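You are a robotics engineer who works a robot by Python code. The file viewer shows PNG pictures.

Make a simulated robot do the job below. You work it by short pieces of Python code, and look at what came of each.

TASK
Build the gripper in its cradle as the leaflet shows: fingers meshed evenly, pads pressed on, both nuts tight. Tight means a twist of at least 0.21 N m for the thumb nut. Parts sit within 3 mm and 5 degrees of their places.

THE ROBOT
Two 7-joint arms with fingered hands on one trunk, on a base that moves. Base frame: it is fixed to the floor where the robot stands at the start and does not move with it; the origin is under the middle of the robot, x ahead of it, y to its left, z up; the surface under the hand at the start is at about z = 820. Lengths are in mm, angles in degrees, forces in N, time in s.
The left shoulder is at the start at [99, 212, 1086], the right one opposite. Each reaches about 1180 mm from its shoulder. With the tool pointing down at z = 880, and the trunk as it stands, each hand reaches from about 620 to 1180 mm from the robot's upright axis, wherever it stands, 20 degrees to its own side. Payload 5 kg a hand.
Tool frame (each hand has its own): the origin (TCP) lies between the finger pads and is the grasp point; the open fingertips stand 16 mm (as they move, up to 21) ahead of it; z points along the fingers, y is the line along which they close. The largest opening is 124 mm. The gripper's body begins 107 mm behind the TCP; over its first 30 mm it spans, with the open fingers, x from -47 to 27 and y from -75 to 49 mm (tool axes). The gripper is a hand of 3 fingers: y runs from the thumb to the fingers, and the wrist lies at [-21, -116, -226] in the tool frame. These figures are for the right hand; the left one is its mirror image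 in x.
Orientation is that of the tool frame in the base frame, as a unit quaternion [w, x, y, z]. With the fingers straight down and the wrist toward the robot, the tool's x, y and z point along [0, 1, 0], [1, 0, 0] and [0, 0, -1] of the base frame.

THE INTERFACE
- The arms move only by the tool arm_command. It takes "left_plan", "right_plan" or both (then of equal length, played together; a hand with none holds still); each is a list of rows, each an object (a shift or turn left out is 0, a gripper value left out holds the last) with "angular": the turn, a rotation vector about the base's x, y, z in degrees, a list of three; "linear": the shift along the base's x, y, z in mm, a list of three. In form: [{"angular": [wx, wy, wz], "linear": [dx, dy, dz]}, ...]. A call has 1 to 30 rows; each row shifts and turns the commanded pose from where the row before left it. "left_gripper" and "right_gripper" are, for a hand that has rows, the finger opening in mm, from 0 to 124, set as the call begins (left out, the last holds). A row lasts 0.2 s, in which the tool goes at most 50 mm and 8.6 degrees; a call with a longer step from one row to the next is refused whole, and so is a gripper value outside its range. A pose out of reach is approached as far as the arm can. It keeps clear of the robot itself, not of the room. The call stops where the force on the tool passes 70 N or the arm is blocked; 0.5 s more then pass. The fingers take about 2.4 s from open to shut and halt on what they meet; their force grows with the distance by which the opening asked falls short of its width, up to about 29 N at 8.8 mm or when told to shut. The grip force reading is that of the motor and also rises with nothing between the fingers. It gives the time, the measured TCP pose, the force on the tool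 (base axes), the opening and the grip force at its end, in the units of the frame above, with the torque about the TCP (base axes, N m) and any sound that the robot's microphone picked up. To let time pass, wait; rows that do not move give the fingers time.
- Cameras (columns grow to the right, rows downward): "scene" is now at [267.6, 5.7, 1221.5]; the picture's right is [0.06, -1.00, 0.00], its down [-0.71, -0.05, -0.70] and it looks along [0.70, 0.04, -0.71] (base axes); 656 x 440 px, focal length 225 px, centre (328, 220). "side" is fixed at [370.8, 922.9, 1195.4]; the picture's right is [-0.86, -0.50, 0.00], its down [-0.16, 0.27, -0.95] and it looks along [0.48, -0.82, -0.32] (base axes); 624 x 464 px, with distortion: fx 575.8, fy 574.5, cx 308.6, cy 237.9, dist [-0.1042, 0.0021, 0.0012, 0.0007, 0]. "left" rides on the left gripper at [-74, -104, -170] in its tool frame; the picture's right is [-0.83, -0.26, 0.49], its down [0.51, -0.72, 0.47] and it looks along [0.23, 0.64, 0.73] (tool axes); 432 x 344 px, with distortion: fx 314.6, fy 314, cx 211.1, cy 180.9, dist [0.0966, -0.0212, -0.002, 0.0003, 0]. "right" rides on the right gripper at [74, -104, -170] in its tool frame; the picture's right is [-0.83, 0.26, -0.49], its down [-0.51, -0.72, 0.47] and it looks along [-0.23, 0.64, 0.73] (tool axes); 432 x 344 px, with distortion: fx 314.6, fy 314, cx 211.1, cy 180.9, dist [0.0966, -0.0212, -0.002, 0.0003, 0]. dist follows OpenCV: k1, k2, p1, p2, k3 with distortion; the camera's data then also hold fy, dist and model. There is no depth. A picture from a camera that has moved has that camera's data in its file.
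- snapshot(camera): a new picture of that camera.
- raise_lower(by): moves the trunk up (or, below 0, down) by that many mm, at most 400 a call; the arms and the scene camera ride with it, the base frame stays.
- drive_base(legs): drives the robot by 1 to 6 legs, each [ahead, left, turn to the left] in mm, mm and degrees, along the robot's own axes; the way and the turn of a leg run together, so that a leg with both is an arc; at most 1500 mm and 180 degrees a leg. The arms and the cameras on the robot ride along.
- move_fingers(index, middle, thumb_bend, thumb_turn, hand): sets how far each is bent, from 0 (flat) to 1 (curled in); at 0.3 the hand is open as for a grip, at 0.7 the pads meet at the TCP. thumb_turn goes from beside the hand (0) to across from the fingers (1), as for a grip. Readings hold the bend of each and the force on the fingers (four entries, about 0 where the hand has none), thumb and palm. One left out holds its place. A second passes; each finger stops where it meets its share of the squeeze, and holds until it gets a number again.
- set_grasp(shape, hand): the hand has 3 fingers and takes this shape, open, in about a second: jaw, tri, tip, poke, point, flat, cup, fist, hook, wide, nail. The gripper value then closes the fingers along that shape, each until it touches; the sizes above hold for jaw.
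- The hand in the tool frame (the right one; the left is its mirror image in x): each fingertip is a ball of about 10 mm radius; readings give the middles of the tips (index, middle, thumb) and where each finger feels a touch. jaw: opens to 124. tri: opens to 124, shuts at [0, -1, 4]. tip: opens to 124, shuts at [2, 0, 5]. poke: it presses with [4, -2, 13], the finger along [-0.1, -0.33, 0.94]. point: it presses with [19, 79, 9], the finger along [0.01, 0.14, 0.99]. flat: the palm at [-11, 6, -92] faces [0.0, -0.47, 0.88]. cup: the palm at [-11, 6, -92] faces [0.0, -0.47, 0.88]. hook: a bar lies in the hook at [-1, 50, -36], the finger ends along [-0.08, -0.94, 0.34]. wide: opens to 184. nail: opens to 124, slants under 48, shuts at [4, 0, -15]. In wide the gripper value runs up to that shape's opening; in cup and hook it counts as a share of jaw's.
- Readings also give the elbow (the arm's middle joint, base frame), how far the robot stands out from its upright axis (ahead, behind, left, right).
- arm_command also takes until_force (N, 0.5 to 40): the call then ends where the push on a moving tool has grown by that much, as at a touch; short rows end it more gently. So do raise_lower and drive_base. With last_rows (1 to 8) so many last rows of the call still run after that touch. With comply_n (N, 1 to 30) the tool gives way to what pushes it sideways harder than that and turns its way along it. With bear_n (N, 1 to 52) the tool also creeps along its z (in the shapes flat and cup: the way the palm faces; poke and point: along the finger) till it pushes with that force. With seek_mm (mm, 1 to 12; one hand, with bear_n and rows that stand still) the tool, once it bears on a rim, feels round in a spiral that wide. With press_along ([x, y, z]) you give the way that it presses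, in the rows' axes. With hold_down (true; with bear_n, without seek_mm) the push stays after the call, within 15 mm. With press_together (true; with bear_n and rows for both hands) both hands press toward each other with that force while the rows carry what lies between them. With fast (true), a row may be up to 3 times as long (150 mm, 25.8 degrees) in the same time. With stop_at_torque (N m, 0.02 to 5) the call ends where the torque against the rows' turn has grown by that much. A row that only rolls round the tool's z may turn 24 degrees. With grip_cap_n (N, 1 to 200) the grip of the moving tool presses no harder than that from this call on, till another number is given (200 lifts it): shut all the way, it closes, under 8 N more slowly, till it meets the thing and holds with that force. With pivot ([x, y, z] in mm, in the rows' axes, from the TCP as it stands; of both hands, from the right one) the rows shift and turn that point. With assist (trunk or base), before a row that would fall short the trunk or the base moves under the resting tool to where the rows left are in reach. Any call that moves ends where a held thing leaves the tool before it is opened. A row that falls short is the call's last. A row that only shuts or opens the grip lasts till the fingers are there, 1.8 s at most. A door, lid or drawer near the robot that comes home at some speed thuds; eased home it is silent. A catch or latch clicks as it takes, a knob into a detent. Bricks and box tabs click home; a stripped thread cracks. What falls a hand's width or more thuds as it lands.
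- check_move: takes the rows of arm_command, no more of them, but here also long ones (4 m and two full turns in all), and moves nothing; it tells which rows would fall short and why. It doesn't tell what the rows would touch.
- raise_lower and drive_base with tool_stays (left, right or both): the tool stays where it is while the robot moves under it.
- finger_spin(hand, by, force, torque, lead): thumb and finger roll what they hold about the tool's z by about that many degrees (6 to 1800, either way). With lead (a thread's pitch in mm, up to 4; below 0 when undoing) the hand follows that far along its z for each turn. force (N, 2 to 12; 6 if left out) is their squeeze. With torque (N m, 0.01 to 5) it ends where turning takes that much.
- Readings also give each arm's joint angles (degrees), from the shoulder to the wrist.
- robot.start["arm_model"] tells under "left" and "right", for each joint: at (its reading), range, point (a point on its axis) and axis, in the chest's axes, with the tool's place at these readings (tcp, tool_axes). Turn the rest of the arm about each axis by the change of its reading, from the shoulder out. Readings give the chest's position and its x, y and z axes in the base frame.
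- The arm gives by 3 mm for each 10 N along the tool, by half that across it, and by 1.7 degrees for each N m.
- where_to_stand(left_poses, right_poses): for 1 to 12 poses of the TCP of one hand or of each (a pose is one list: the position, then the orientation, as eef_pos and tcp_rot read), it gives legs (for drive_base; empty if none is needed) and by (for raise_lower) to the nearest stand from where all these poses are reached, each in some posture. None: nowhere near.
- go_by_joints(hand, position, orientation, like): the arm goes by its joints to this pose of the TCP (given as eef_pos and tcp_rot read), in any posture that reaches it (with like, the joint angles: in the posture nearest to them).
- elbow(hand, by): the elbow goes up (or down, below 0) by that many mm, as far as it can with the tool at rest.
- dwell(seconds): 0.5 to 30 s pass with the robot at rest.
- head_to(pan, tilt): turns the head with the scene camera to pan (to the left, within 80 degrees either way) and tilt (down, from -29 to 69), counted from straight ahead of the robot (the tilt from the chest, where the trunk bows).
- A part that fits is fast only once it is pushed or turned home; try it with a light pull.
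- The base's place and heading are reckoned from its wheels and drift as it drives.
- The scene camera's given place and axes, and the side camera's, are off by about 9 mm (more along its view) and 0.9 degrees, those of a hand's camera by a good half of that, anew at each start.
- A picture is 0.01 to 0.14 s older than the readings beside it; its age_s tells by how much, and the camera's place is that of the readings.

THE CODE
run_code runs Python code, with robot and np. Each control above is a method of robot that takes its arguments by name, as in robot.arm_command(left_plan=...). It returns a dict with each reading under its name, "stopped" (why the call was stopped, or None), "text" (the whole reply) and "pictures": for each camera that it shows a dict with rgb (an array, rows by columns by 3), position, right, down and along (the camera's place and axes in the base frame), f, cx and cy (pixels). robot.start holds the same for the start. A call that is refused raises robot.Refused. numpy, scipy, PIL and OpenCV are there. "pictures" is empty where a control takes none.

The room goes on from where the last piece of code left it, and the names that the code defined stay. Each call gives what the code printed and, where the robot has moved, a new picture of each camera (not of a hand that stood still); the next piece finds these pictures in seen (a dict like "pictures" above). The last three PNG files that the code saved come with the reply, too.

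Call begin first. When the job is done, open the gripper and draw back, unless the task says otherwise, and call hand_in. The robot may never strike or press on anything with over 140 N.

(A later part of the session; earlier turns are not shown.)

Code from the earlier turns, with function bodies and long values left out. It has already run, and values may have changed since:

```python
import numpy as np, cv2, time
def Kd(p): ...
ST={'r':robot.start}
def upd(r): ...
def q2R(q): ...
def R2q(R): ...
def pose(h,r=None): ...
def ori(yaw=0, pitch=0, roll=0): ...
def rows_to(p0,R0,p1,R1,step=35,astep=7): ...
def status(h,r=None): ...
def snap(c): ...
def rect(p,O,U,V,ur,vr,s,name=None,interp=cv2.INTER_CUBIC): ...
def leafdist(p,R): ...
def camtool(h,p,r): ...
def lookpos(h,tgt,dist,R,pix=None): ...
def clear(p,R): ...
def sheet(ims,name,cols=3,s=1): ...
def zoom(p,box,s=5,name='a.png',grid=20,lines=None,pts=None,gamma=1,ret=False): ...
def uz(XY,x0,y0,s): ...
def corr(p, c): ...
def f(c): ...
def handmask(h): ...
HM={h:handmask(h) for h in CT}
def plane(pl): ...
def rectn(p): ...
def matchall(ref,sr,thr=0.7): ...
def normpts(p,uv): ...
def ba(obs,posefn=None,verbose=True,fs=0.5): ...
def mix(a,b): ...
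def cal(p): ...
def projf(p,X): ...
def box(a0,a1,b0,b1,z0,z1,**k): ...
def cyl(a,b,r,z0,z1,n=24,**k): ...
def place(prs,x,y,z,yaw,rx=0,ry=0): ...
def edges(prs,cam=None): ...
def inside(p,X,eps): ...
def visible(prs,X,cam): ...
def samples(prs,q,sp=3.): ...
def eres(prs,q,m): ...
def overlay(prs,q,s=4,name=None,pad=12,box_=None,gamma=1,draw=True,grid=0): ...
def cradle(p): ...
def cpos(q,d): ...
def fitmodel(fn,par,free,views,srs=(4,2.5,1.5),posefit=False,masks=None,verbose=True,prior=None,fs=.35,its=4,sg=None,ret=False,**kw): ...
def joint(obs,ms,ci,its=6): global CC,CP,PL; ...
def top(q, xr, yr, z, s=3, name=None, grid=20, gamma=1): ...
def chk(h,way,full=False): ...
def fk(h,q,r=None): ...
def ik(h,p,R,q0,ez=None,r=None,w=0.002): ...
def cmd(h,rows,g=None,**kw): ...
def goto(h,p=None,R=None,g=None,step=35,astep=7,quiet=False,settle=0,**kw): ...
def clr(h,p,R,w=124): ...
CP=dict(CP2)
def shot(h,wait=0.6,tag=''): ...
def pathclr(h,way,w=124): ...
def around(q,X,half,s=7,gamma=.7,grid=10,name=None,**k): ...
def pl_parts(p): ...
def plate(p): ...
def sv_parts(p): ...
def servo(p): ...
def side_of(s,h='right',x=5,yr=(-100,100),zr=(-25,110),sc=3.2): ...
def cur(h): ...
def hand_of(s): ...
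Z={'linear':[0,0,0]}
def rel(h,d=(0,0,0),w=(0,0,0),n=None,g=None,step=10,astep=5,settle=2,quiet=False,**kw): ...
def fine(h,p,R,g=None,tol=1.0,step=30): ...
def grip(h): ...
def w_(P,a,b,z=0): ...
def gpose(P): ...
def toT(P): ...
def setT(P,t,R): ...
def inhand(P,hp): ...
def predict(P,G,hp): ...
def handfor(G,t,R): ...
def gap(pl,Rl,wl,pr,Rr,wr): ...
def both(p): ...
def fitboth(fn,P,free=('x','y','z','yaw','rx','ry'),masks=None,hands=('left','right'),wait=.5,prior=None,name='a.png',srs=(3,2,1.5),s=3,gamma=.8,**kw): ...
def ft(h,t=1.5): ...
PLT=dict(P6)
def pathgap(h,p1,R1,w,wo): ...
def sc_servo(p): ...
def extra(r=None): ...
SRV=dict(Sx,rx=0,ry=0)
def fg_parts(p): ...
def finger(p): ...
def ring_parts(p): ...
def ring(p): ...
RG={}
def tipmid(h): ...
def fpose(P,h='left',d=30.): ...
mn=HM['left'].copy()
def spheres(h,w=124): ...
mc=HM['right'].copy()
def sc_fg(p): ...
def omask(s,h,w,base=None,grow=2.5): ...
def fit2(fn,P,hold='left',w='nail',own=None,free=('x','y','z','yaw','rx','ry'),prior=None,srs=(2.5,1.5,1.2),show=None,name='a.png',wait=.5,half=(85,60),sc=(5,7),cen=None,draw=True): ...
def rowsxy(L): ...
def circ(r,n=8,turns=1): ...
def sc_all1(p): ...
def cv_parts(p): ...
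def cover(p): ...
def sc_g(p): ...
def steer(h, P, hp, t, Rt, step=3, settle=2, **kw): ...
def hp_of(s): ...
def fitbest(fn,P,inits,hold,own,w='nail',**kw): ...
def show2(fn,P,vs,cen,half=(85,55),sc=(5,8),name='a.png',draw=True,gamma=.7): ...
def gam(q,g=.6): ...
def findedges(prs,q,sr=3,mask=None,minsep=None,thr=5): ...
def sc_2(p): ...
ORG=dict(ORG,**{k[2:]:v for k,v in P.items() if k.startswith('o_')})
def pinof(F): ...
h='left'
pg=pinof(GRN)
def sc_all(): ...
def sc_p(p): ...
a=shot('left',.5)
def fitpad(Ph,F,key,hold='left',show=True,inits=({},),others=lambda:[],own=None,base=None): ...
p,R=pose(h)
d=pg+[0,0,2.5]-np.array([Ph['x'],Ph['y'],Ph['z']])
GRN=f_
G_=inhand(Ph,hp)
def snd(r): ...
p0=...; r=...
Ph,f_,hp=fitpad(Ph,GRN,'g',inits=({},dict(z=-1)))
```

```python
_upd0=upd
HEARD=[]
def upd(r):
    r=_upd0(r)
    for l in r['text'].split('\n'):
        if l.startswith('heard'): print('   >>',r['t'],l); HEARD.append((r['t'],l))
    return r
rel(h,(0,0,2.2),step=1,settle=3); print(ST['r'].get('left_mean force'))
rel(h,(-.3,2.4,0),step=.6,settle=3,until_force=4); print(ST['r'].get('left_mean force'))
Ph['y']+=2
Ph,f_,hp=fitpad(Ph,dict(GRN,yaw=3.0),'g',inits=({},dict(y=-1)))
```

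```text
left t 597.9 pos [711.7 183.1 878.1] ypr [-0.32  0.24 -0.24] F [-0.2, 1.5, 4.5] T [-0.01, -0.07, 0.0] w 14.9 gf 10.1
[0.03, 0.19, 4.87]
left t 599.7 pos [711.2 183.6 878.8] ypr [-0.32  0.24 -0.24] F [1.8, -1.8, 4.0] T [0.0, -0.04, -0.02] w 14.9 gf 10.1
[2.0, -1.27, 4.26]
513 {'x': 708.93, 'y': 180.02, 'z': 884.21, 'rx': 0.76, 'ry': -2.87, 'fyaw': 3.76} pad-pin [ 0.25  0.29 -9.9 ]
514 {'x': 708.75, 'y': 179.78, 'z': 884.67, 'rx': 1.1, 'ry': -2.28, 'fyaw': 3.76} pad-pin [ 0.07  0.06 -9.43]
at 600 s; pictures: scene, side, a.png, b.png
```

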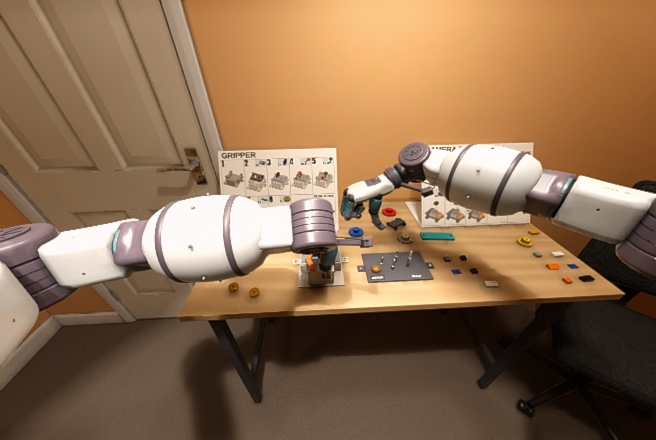

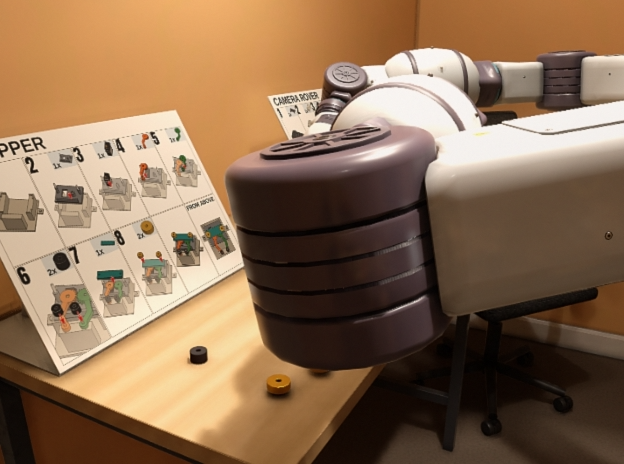

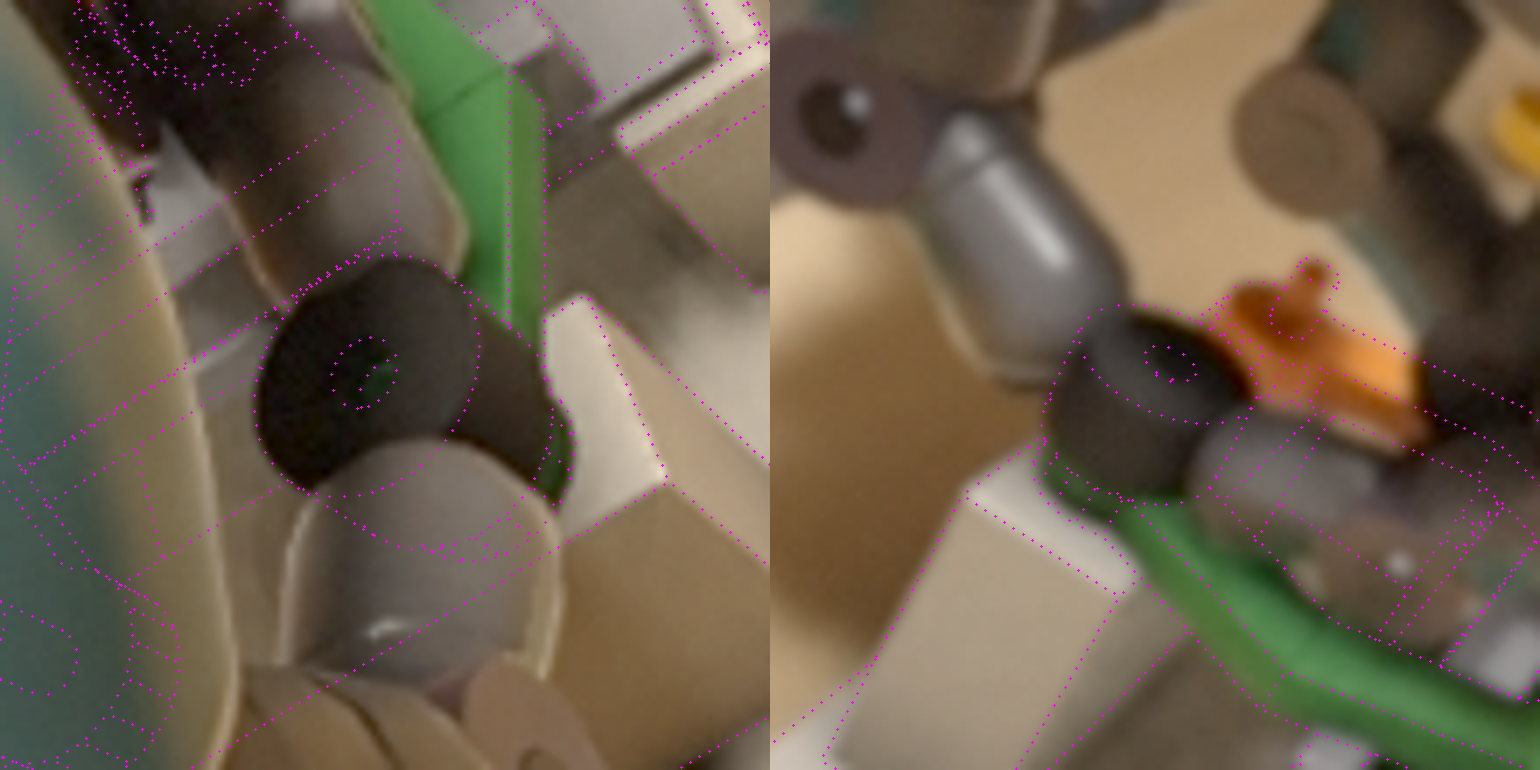

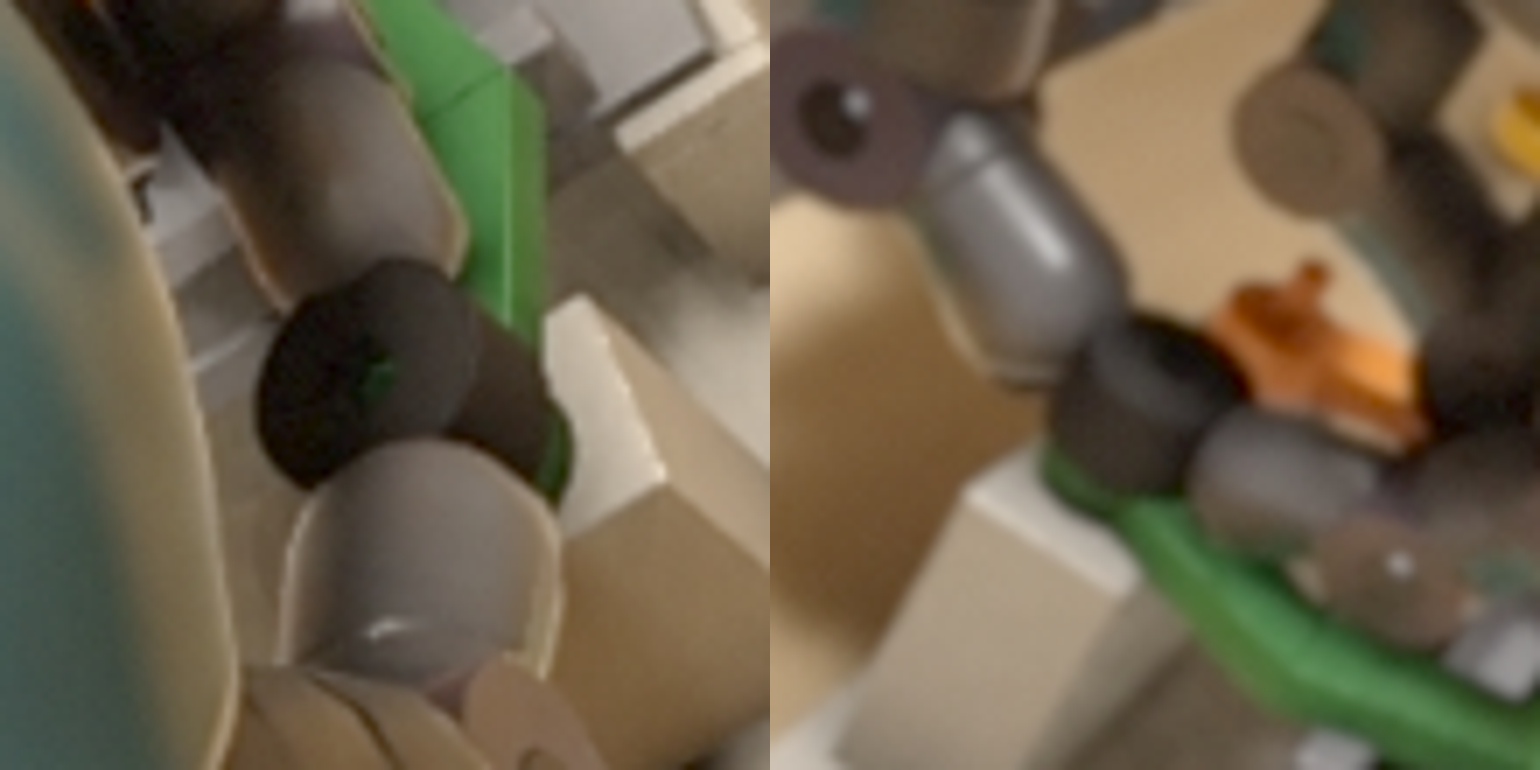

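```python
rel(h,(.3,0,2.0),step=1,settle=3); print(ST['r'].get('left_mean force'))
Ph,f_,hp=fitpad(Ph,f_,'g',inits=({},),show=False)
dy=181.5-pinof(f_)[1]; print(dy)
if dy>.5:
    rel(h,(0,min(dy,1.8),0),step=.6,settle=3,until_force=4); print(ST['r'].get('left_mean force'))
    Ph['y']+=dy
    Ph,f_,hp=fitpad(Ph,dict(f_,yaw=2.9),'g',inits=({},dict(y=-1)))
```

```text
left t 601.5 pos [711.6 185.  879.2] ypr [-0.32  0.08 -0.08] F [-0.1, 0.2, 0.9] T [-0.03, -0.05, -0.03] w 14.2 gf 10.1
[0.12, -0.34, 1.13]
537 {'x': 707.88, 'y': 179.49, 'z': 884.89, 'rx': 1.47, 'ry': -2.92, 'fyaw': 2.76} pad-pin [-0.75 -1.82 -9.21]
0.19472573364097912
at 602 s; pictures: scene, side
```

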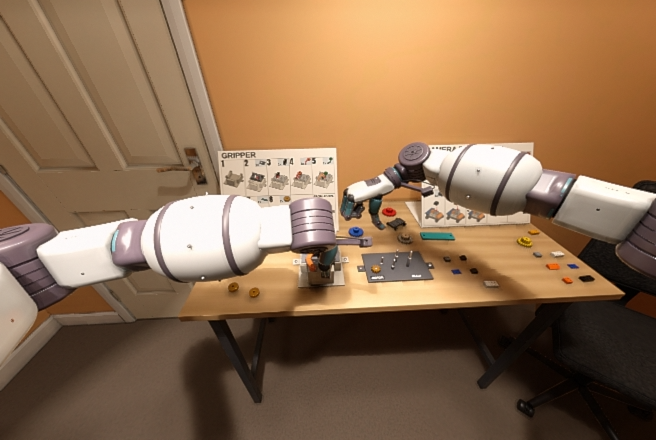

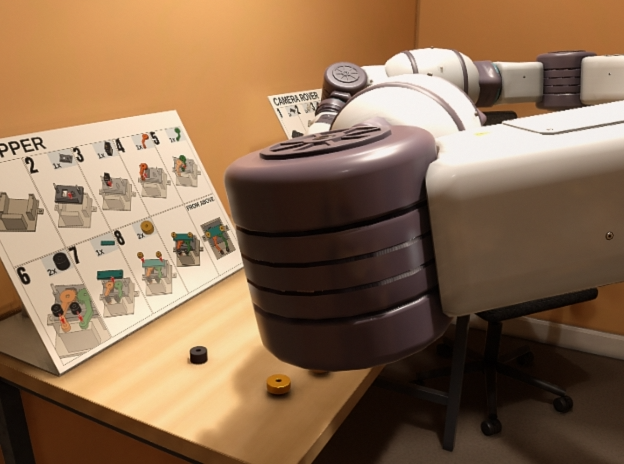

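```python
GRN=f_
cmd(h,[Z]*5,g=33); status(h); grip(h)
rel(h,(0,0,18),step=5); rel(h,(0,0,25),step=12,settle=0)
goto(h,np.array([705,275,935.]),ori(0),step=25,settle=1)
PADG=dict(Ph,x=pinof(GRN)[0],y=pinof(GRN)[1],z=884.1,rx=0,ry=0)
def fitall(vs,masks,pads='g',extra=lambda:[]):
    global ORG,GRN,PADG,PADO
    def fn(p):
        o=dict(ORG,**{k:p['o'+k] for k in('x','y','z','yaw')}); g=dict(GRN,**{k:p['g'+k] for k in('x','y','z','yaw')})
        m=cradle(CP)+plate(PLT)+servo(SRV)+finger(o)+finger(g)+extra()
        if 'g' in pads: m+=ring(dict(PADG,x=p['ax'],y=p['ay'],z=p['az']))
        if 'o' in pads: m+=ring(dict(PADO,x=p['bx'],y=p['by'],z=p['bz']))
        return m
    P={'o'+k:ORG[k] for k in('x','y','z','yaw')}; P.update({'g'+k:GRN[k] for k in('x','y','z','yaw')})
    if 'g' in pads: P.update({'a'+k:PADG[k] for k in 'xyz'})
    if 'o' in pads: P.update({'b'+k:PADO[k] for k in 'xyz'})
    P,dp=fitmodel(fn,P,list(P),vs,srs=(3,2,1.2),masks=masks,posefit=True,thr=3,prior={k:(1.5 if k[0] in 'ab' or 'yaw' in k else .5) for k in P})
    for q,d in zip(vs,dp): q['dp']=d
    ORG=dict(ORG,**{k:P['o'+k] for k in('x','y','z','yaw')}); GRN=dict(GRN,**{k:P['g'+k] for k in('x','y','z','yaw')})
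    if 'g' in pads: PADG=dict(PADG,x=P['ax'],y=P['ay'],z=P['az'])
    if 'o' in pads: PADO=dict(PADO,x=P['bx'],y=P['by'],z=P['bz'])
    print('pins',pinof(GRN),pinof(ORG)); return fn,P
a=shot('left',.6); b=shot('right',0)
fn,P=fitall([a,b],[omask(a,'right','curl',mn),omask(b,'left','nail',mc)])
show2(fn,P,(a,b),(725,203,885),half=(75,65),sc=(6,7),name='a.png',gamma=.65); show2(fn,P,(a,b),(725,203,885),half=(75,65),sc=(6,7),name='b.png',draw=False,gamma=.65)
```

```text
left t 604.4 pos [712.9 186.9 880.9] ypr [-0.16  0.16 -0.16] F [0.5, 0.3, 2.8] T [-0.04, -0.07, 0.01] w 33.7 gf 0.1
left w 33.7 gf 0.1 ff [2.6, 0.1, 0.0, 0.1, 0.1, 0.0] tips [[-3.7, 26.9, -13.7], [13.4, -4.5, -57.0], [-2.3, -27.4, -16.4]] ['left_touch: [[-8.8, 21.1, -4.2], -, -]']
left t 605.7 pos [711.  186.3 897.4] ypr [-0.16 -0.    0.  ] F [-0.5, 0.5, 0.5] T [-0.02, -0.02, 0.02] w 32.4 gf 0.0
left t 606.8 pos [710.1 185.7 922.8] ypr [-0.16  0.08 -0.08] F [-0.4, -0.3, -0.4] T [-0.02, 0.02, 0.0] w 32.4 gf 0.0
left t 608.2 pos [704.6 273.8 934.7] ypr [ 0.16  0.08 -0.08] F [-0.4, -0.2, 0.4] T [0.02, 0.03, 0.02] w 32.4 gf 0.0
ox=784.95(0.16) oy=225.11(0.18) oz=877.14(0.21) oyaw=1.04(0.18) gx=786.33(0.17) gy=185.20(0.14) gz=876.99(0.17) gyaw=2.81(0.20) ax=708.23(0.17) ay=181.11(0.13) az=884.79(0.27)
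 n [765, 570] med [0.22 0.39]
pins [708.4  181.15 894.37] [706.96 223.79 894.71]
at 609 s; pictures: scene, left, side, a.png, b.png
```

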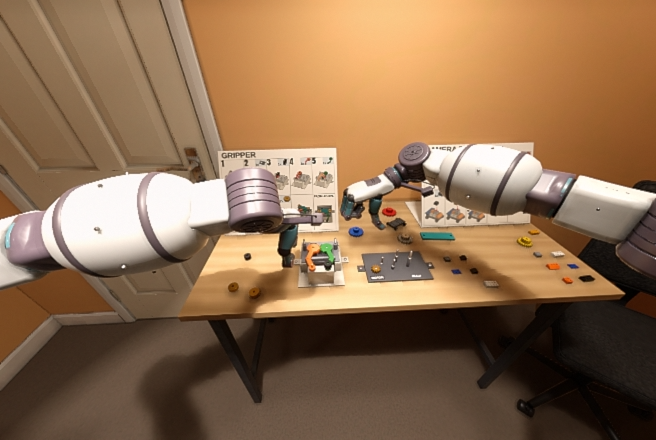

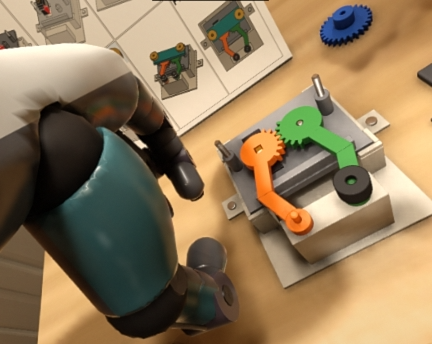

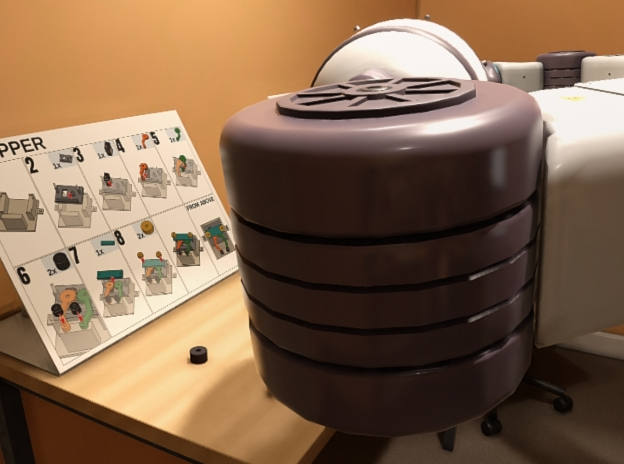

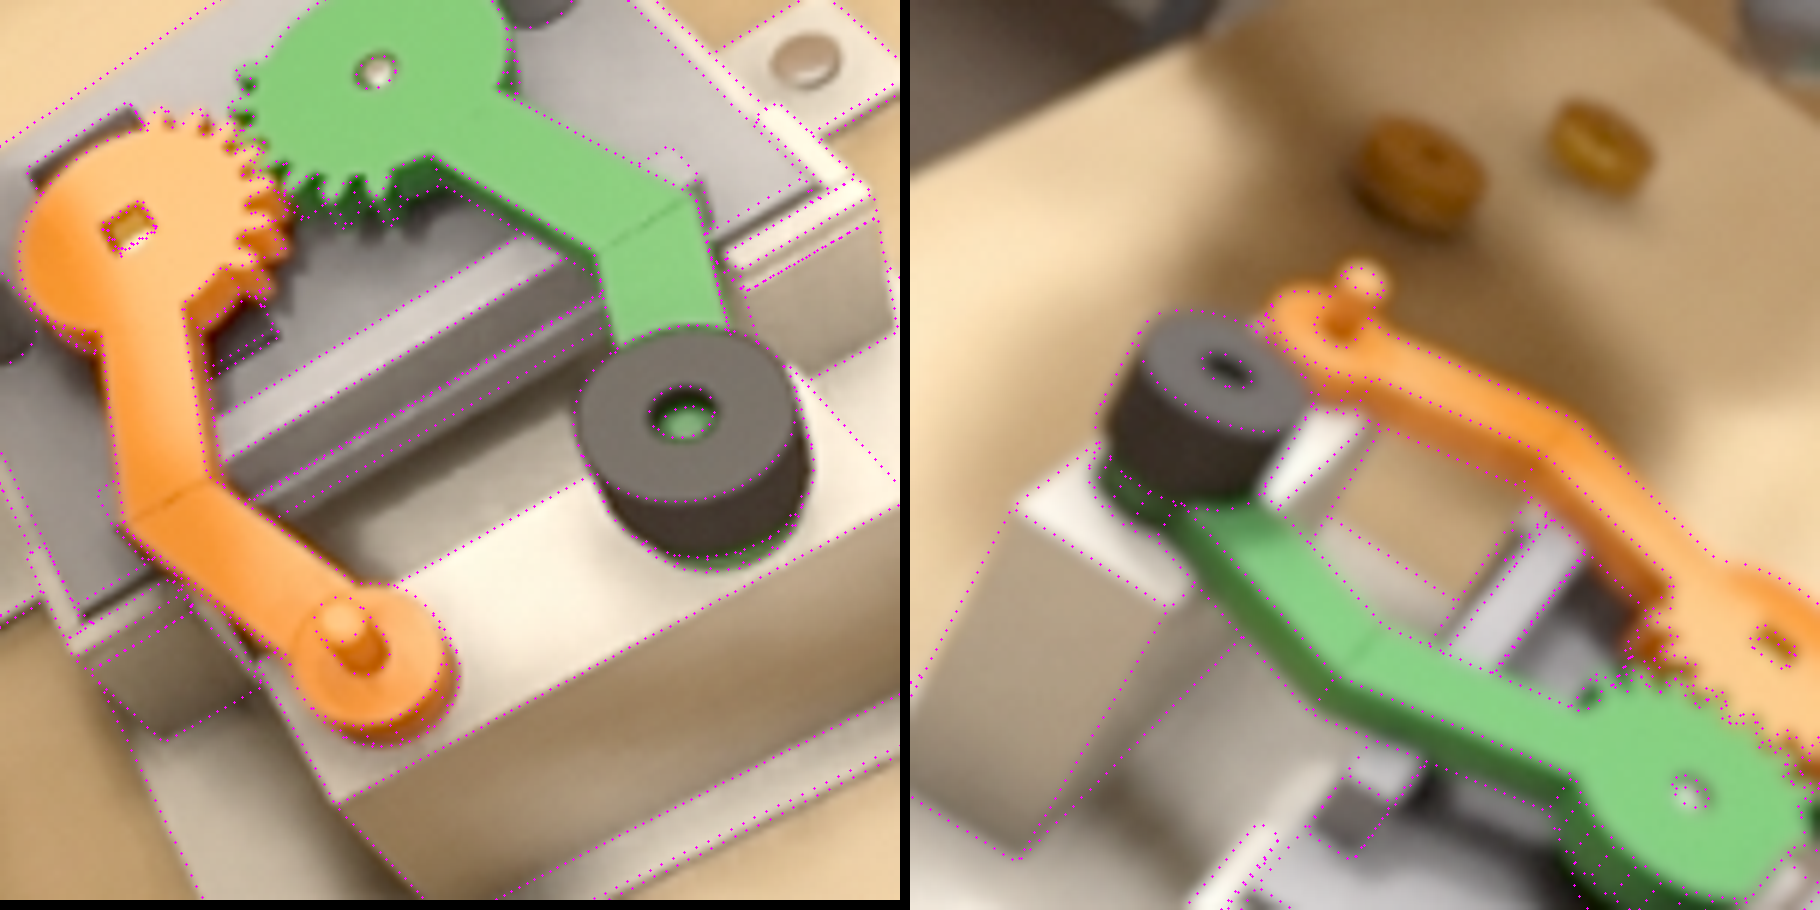

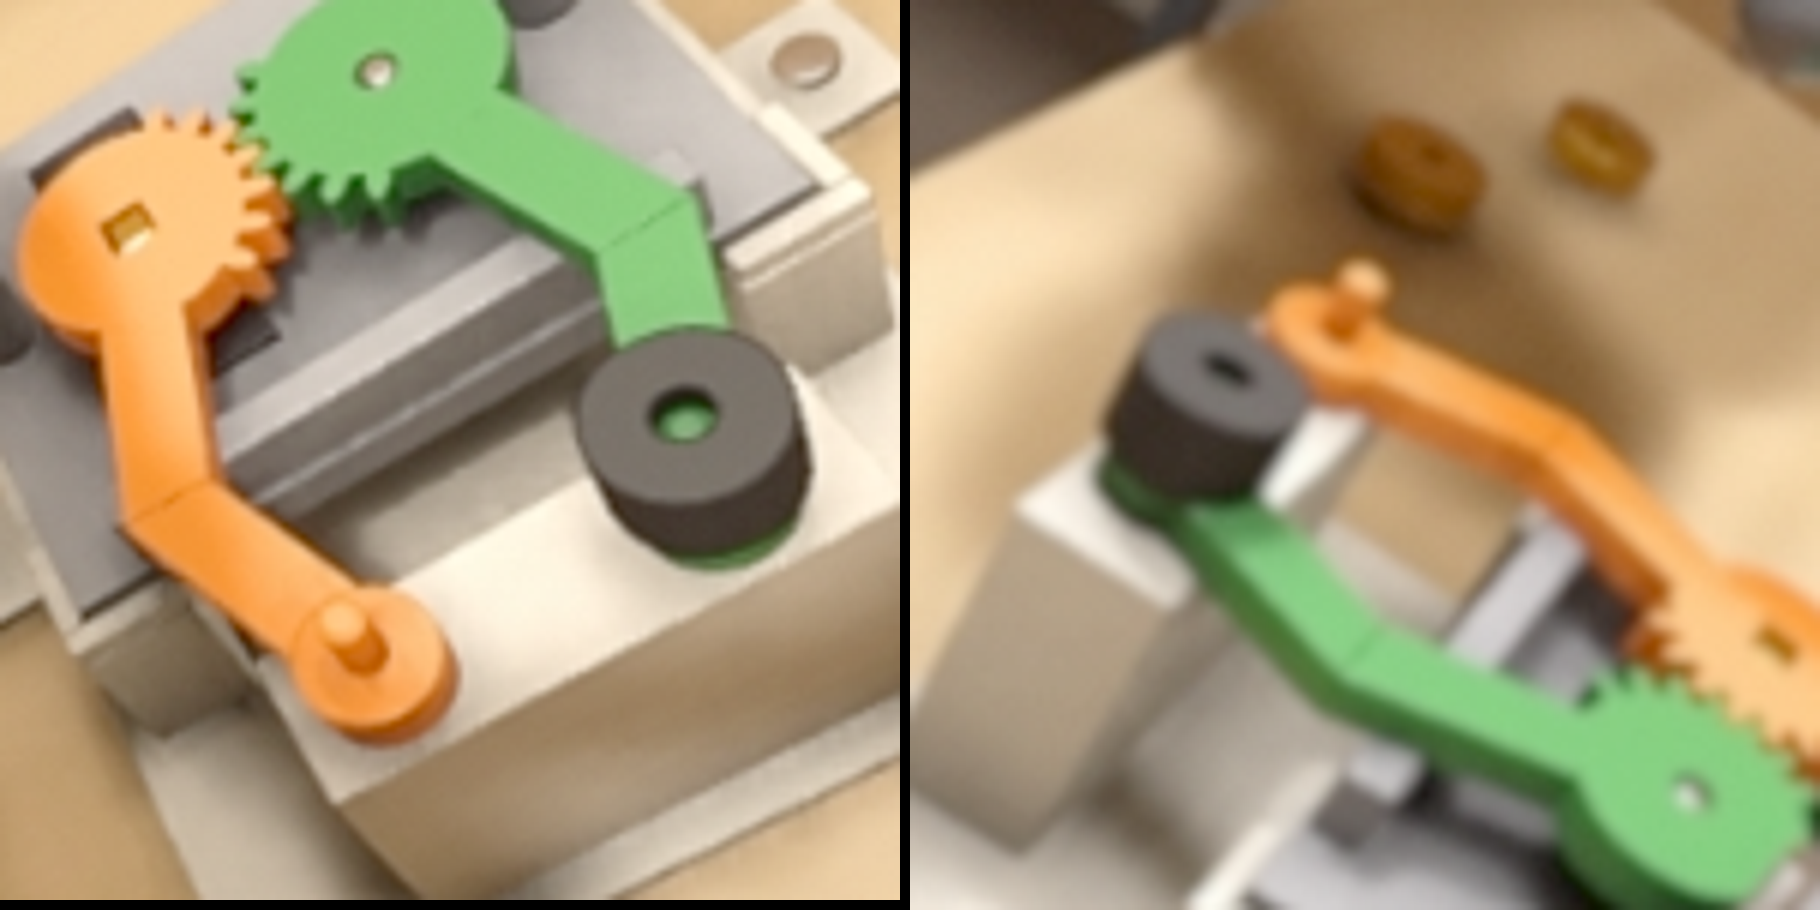

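```python
R0=ori(0)
way=[(np.array([815,465,910.]),R0),(np.array([808,445,850.]),R0),(np.array([808,445,816.]),R0)]
pathclr(h,way,'nail'); chk(h,way)
goto(h,*way[0],g=36,settle=1); s1=shot(h,.7)
goto(h,*way[1],settle=1,step=20); s2=shot(h,.7)
Pd,dp=fitmodel(ring,dict(RG['pad1'],z=821,yaw=0.),['x','y'],[s1,s2],srs=(5,2.5,1.5),masks=[mn]*2,thr=4)
ims=[]
for q in (s1,s2):
    u=projf(cal(q),np.array([Pd['x'],Pd['y'],Pd['z']+7])); ims.append(overlay(ring(Pd),cal(q),8,gamma=.55,box_=(u[0]-38,u[1]-38,u[0]+38,u[1]+38)))
sheet(ims,'a.png',2); print(tipmid(h))
```

```text
[815. 465. 910.] {'leaf': 97, 'leaf2': 488, 'wall': 247, 'zmin': 914}
[808. 445. 850.] {'leaf': 74, 'leaf2': 599, 'wall': 247, 'zmin': 854}
[808. 445. 816.] {'leaf': 57, 'leaf2': 591, 'wall': 255, 'zmin': 820}
left every row is in reach
left t 610.8 pos [817.  465.6 911.3] ypr [ 0.16 -0.    0.  ] F [-0.3, -0.3, 0.0] T [0.02, 0.02, 0.02] w 35.8 gf 0.1
left t 612.7 pos [808.  445.8 849.6] ypr [-0.16 -0.16 -0.  ] F [0.5, 0.1, -0.9] T [0.02, -0.03, 0.04] w 35.8 gf 0.1
x=808.48(0.12) y=441.36(0.12)
 n [42, 27] med [0.12 0.51]
[ -3.25  -0.3  -14.7 ]
at 613 s; pictures: scene, left, side, a.png
```

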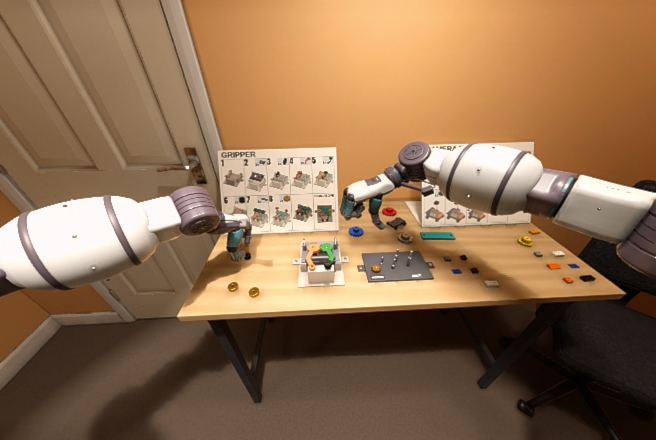

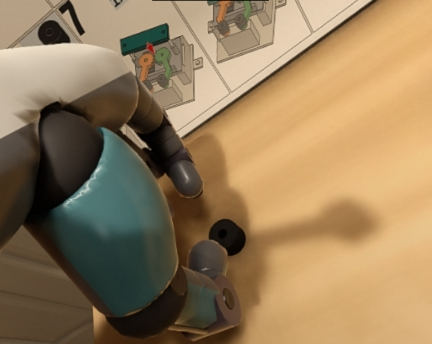

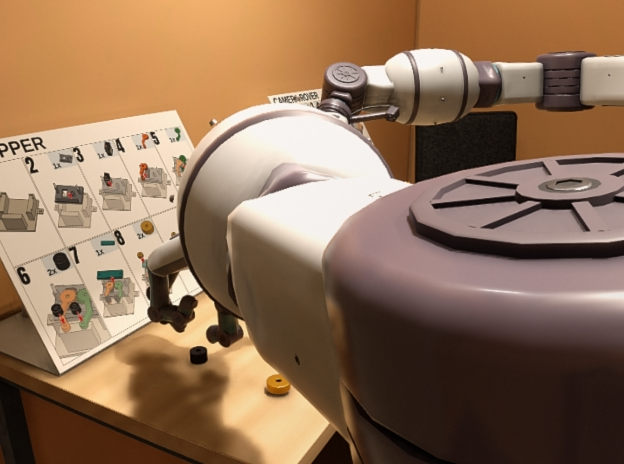

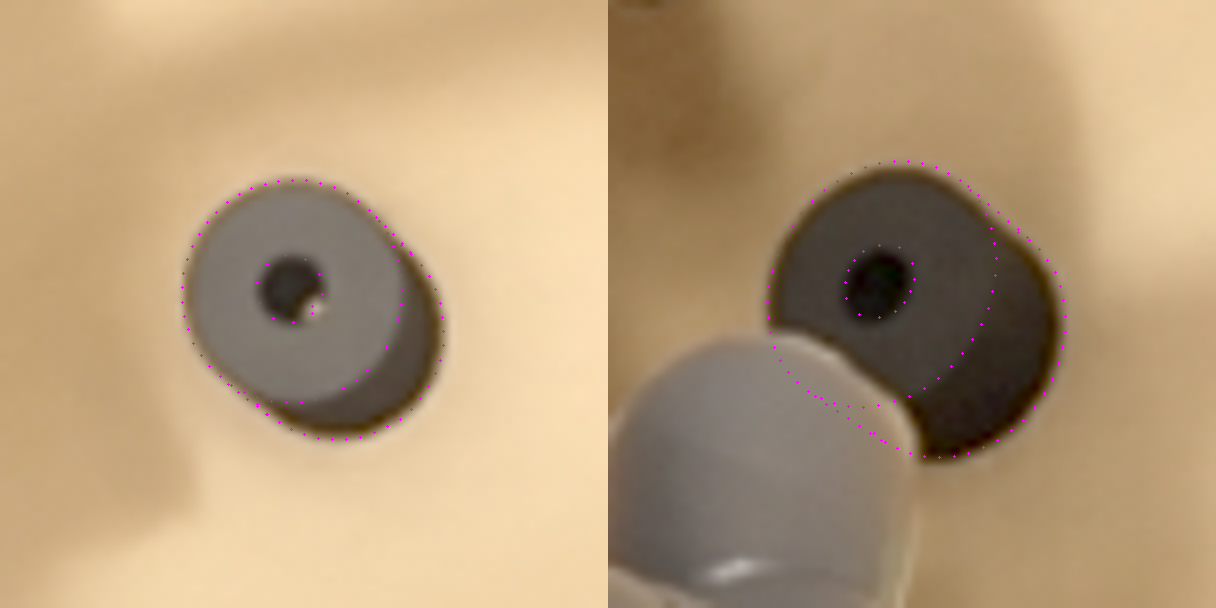

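```python
tgt=np.array([808.2,441.5,0])-R0.apply([-3.8,-.3,0]); print(tgt)
fine(h,np.array([tgt[0],tgt[1],836.]),R0,step=10)
goto(h,np.array([tgt[0],tgt[1],821.]),R0,step=4,settle=2,until_force=5)
s4=shot(h,.5)
Pd2,dp=fitmodel(ring,dict(Pd,z=821),['x','y'],[s4],srs=(4,2.5,1.5),masks=[mn],thr=4)
p,R=pose(h); e=R.inv().apply(np.array([Pd2['x'],Pd2['y'],Pd2['z']])-p); print(e)
assert abs(e[0]+3.8)<1.5 and abs(e[1])<2.5
cmd(h,[Z]*8,bear_n=3); status(h); grip(h)
cmd(h,[Z]*10,g=0,grip_cap_n=6,bear_n=2); status(h); grip(h)
cmd(h,[Z]*4,g=0,grip_cap_n=10); status(h); grip(h)
rel(h,(0,0,24),step=6); grip(h)
s5=shot(h,.5); p,R=pose(h)
Ph,dp=fitmodel(ring,dict(Pd2,z=p[2]+4.5,rx=0,ry=0),['x','y','z','rx','ry'],[s5],srs=(4,2.5,1.5),masks=[mn],thr=3,prior=dict(x=1,y=1,z=1,rx=3,ry=3))
Gp=inhand(Ph,hp_of(s5)); print(Gp[0])
u=projf(cal(s5),np.array([Ph['x'],Ph['y'],Ph['z']+7])); sheet([overlay(ring(Ph),cal(s5),7,gamma=.55,box_=(u[0]-60,u[1]-60,u[0]+60,u[1]+60))],'a.png',1)
```

```text
[808.5 445.3   0. ]
left t 614.5 pos [808.  445.5 836. ] ypr [-0.16 -0.16 -0.  ] F [0.4, -0.3, -0.9] T [0.01, 0.04, 0.01] w 35.8 gf 0.0
left t 615.9 pos [808.7 444.3 822.1] ypr [ 0.32 -0.16  0.  ] F [-0.7, -0.3, 0.7] T [0.02, 0.0, -0.01] w 35.8 gf 0.0
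x=809.08(0.39) y=441.72(0.18)
 n [10] med [0.04]
[-2.59  0.36  1.3 ]
left t 618.4 pos [808.3 444.3 815.1] ypr [ 0.49  0.08 -0.08] F [0.1, -0.6, 2.9] T [0.02, -0.03, 0.0] w 36.5 gf 0.1
left w 36.5 gf 0.1 ff [2.3, 0.0, 0.0, 0.0, 0.1, 0.0] tips [[-4.2, 28.2, -14.7], [13.4, -4.5, -57.0], [-2.5, -28.7, -16.0]] ['left_touch: [[-9.2, 22.8, -5.1], -, -]']
left t 621.6 pos [808.3 444.3 814.7] ypr [ 0.49 -0.    0.  ] F [0.7, 0.1, 2.1] T [-0.01, 0.0, 0.0] w 15.5 gf 6.0
left w 15.5 gf 6.0 ff [6.7, 0.0, 0.0, 0.0, 4.8, 0.1] tips [[-5.7, 16.1, -15.2], [13.1, -4.0, -71.6], [-3.1, -20.4, -17.3]] ['left_touch: [[-6.3, 9.0, -12.0], -, [-4.5, -11.9, -16.5]]']
left t 622.5 pos [808.3 444.2 814.8] ypr [ 0.49 -0.    0.  ] F [-0.3, 0.6, 2.5] T [-0.02, -0.02, 0.0] w 14.7 gf 9.7
left w 14.7 gf 9.7 ff [10.7, 0.0, 0.0, 0.0, 8.8, 0.0] tips [[-6.4, 15.7, -13.9], [13.1, -4.0, -71.6], [-4.0, -20.3, -16.3]] ['left_touch: [[-5.1, 9.0, -11.5], -, [-5.1, -11.1, -16.0]]']
left t 623.8 pos [808.5 444.7 838.7] ypr [ 0.49 -0.    0.  ] F [0.1, 0.3, 0.6] T [-0.03, 0.01, -0.05] w 14.5 gf 10.4
left w 14.5 gf 10.4 ff [8.5, 0.1, 0.1, 0.1, 8.5, 0.0] tips [[-6.4, 15.7, -13.9], [13.1, -4.0, -71.6], [-4.0, -20.3, -16.3]] ['left_touch: [[-4.0, 8.9, -13.6], -, [-5.1, -11.6, -15.0]]']
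x=808.64(0.66) y=441.44(0.37) z=842.54(0.84) rx=-0.46(1.50) ry=-0.01(2.41)
 n [10] med [0.25]
[-3.27  0.17 -4.07]
at 624 s; pictures: scene, left, side, a.png
```

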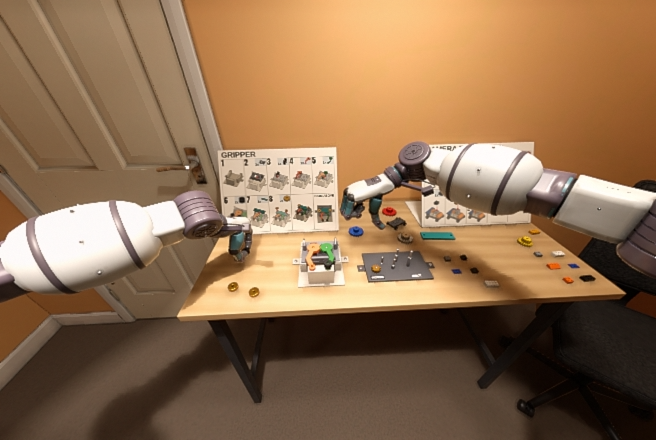

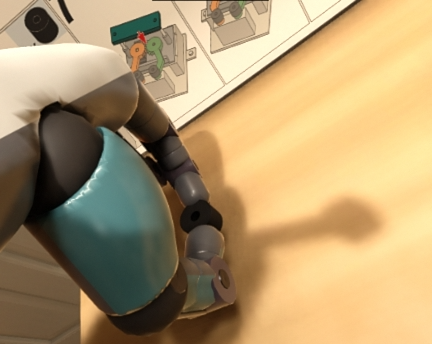

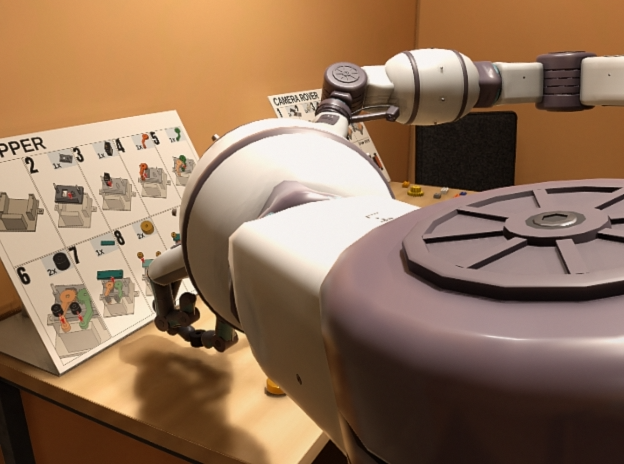

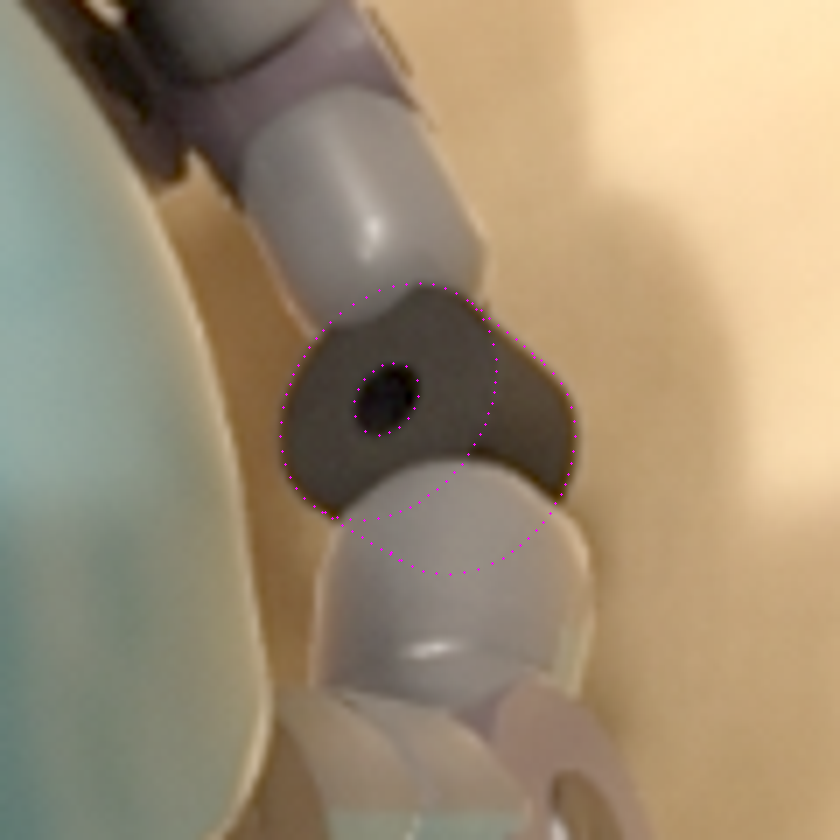

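```python
studs=[np.array(w_(PLT,7.24,s*46.9,0))[:2] for s in (1,-1)]; print(studs)
def studgap(h,p,R,w,top=906):
    S_=spheres(h,w); X=R.apply(S_[:,:3])+p; out=[]
    for s in studs:
        d=np.sqrt(((X[:,:2]-s)**2).sum(1)+np.maximum(X[:,2]-top,0)**2)-S_[:,3]-3; out.append(round(float(d.min()),1))
    return out
pg=pinof(ORG)
for yaw in (0,-10,-20):
    Rh=ori(yaw); ph=pg+[0,0,-11]-Rh.apply(Gp[0]); print(yaw,ph,studgap(h,ph,Rh,'nail'))
```

```text
[array([797.03, 252.43]), array([801.35, 158.73])]
0 [706.78 227.06 879.64] [30.7, 59.8]
-10 [707.36 227.04 879.64] [38.2, 52.1]
-20 [707.91 226.92 879.64] [43.2, 46.4]
at 624 s; pictures: none, as the robot has not moved
```

```python
Rh=ori(0); ph=pg+[0,0,7]-Rh.apply(Gp[0])
goto(h,np.array([790,430,935.]),Rh,step=20)
goto(h,ph+[0,0,32],Rh,step=20); goto(h,ph,Rh,step=8,settle=2,until_force=5); grip(h)
Ph=predict(Ph,Gp,pose(h)); Ph['yaw']=0.
oth=lambda:ring(PADG)
Ph,f_,hp=fitpad(Ph,ORG,'o',inits=({},dict(x=-1,y=-.7),dict(x=1,y=.7)),others=oth)
```

```text
left t 625.9 pos [789.2 429.  934.4] ypr [-0.08  0.32  0.  ] F [-0.5, -0.1, 0.1] T [0.0, -0.01, 0.02] w 14.5 gf 10.1
left t 628.6 pos [707.1 227.3 929. ] ypr [-0.08 -0.16 -0.  ] F [0.5, 0.1, 0.3] T [-0.01, -0.05, -0.01] w 14.5 gf 10.1
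left t 630.4 pos [705.8 227.  898.3] ypr [0.   0.16 0.  ] F [-0.8, 0.1, -0.4] T [0.0, 0.01, 0.01] w 14.4 gf 10.0
left w 14.4 gf 10.0 ff [9.5, 0.0, 0.0, 0.0, 9.3, 0.0] tips [[-5.7, 16.4, -14.2], [13.1, -4.0, -71.6], [-3.8, -20.6, -17.2]] ['left_touch: [[-3.2, 8.5, -12.4], -, [-4.3, -12.1, -15.8]]']
733 {'x': 705.28, 'y': 224.25, 'z': 902.58, 'rx': -0.25, 'ry': -0.38, 'fyaw': 0.87} pad-pin [-1.65  0.22  7.87]
733 {'x': 705.04, 'y': 224.15, 'z': 902.75, 'rx': -0.34, 'ry': 0.09, 'fyaw': 0.88} pad-pin [-1.9   0.12  8.04]
735 {'x': 705.99, 'y': 224.59, 'z': 901.61, 'rx': -0.21, 'ry': -0.02, 'fyaw': 0.87} pad-pin [-0.94  0.56  6.89]
at 631 s; pictures: scene, left, side, a.png, b.png
```

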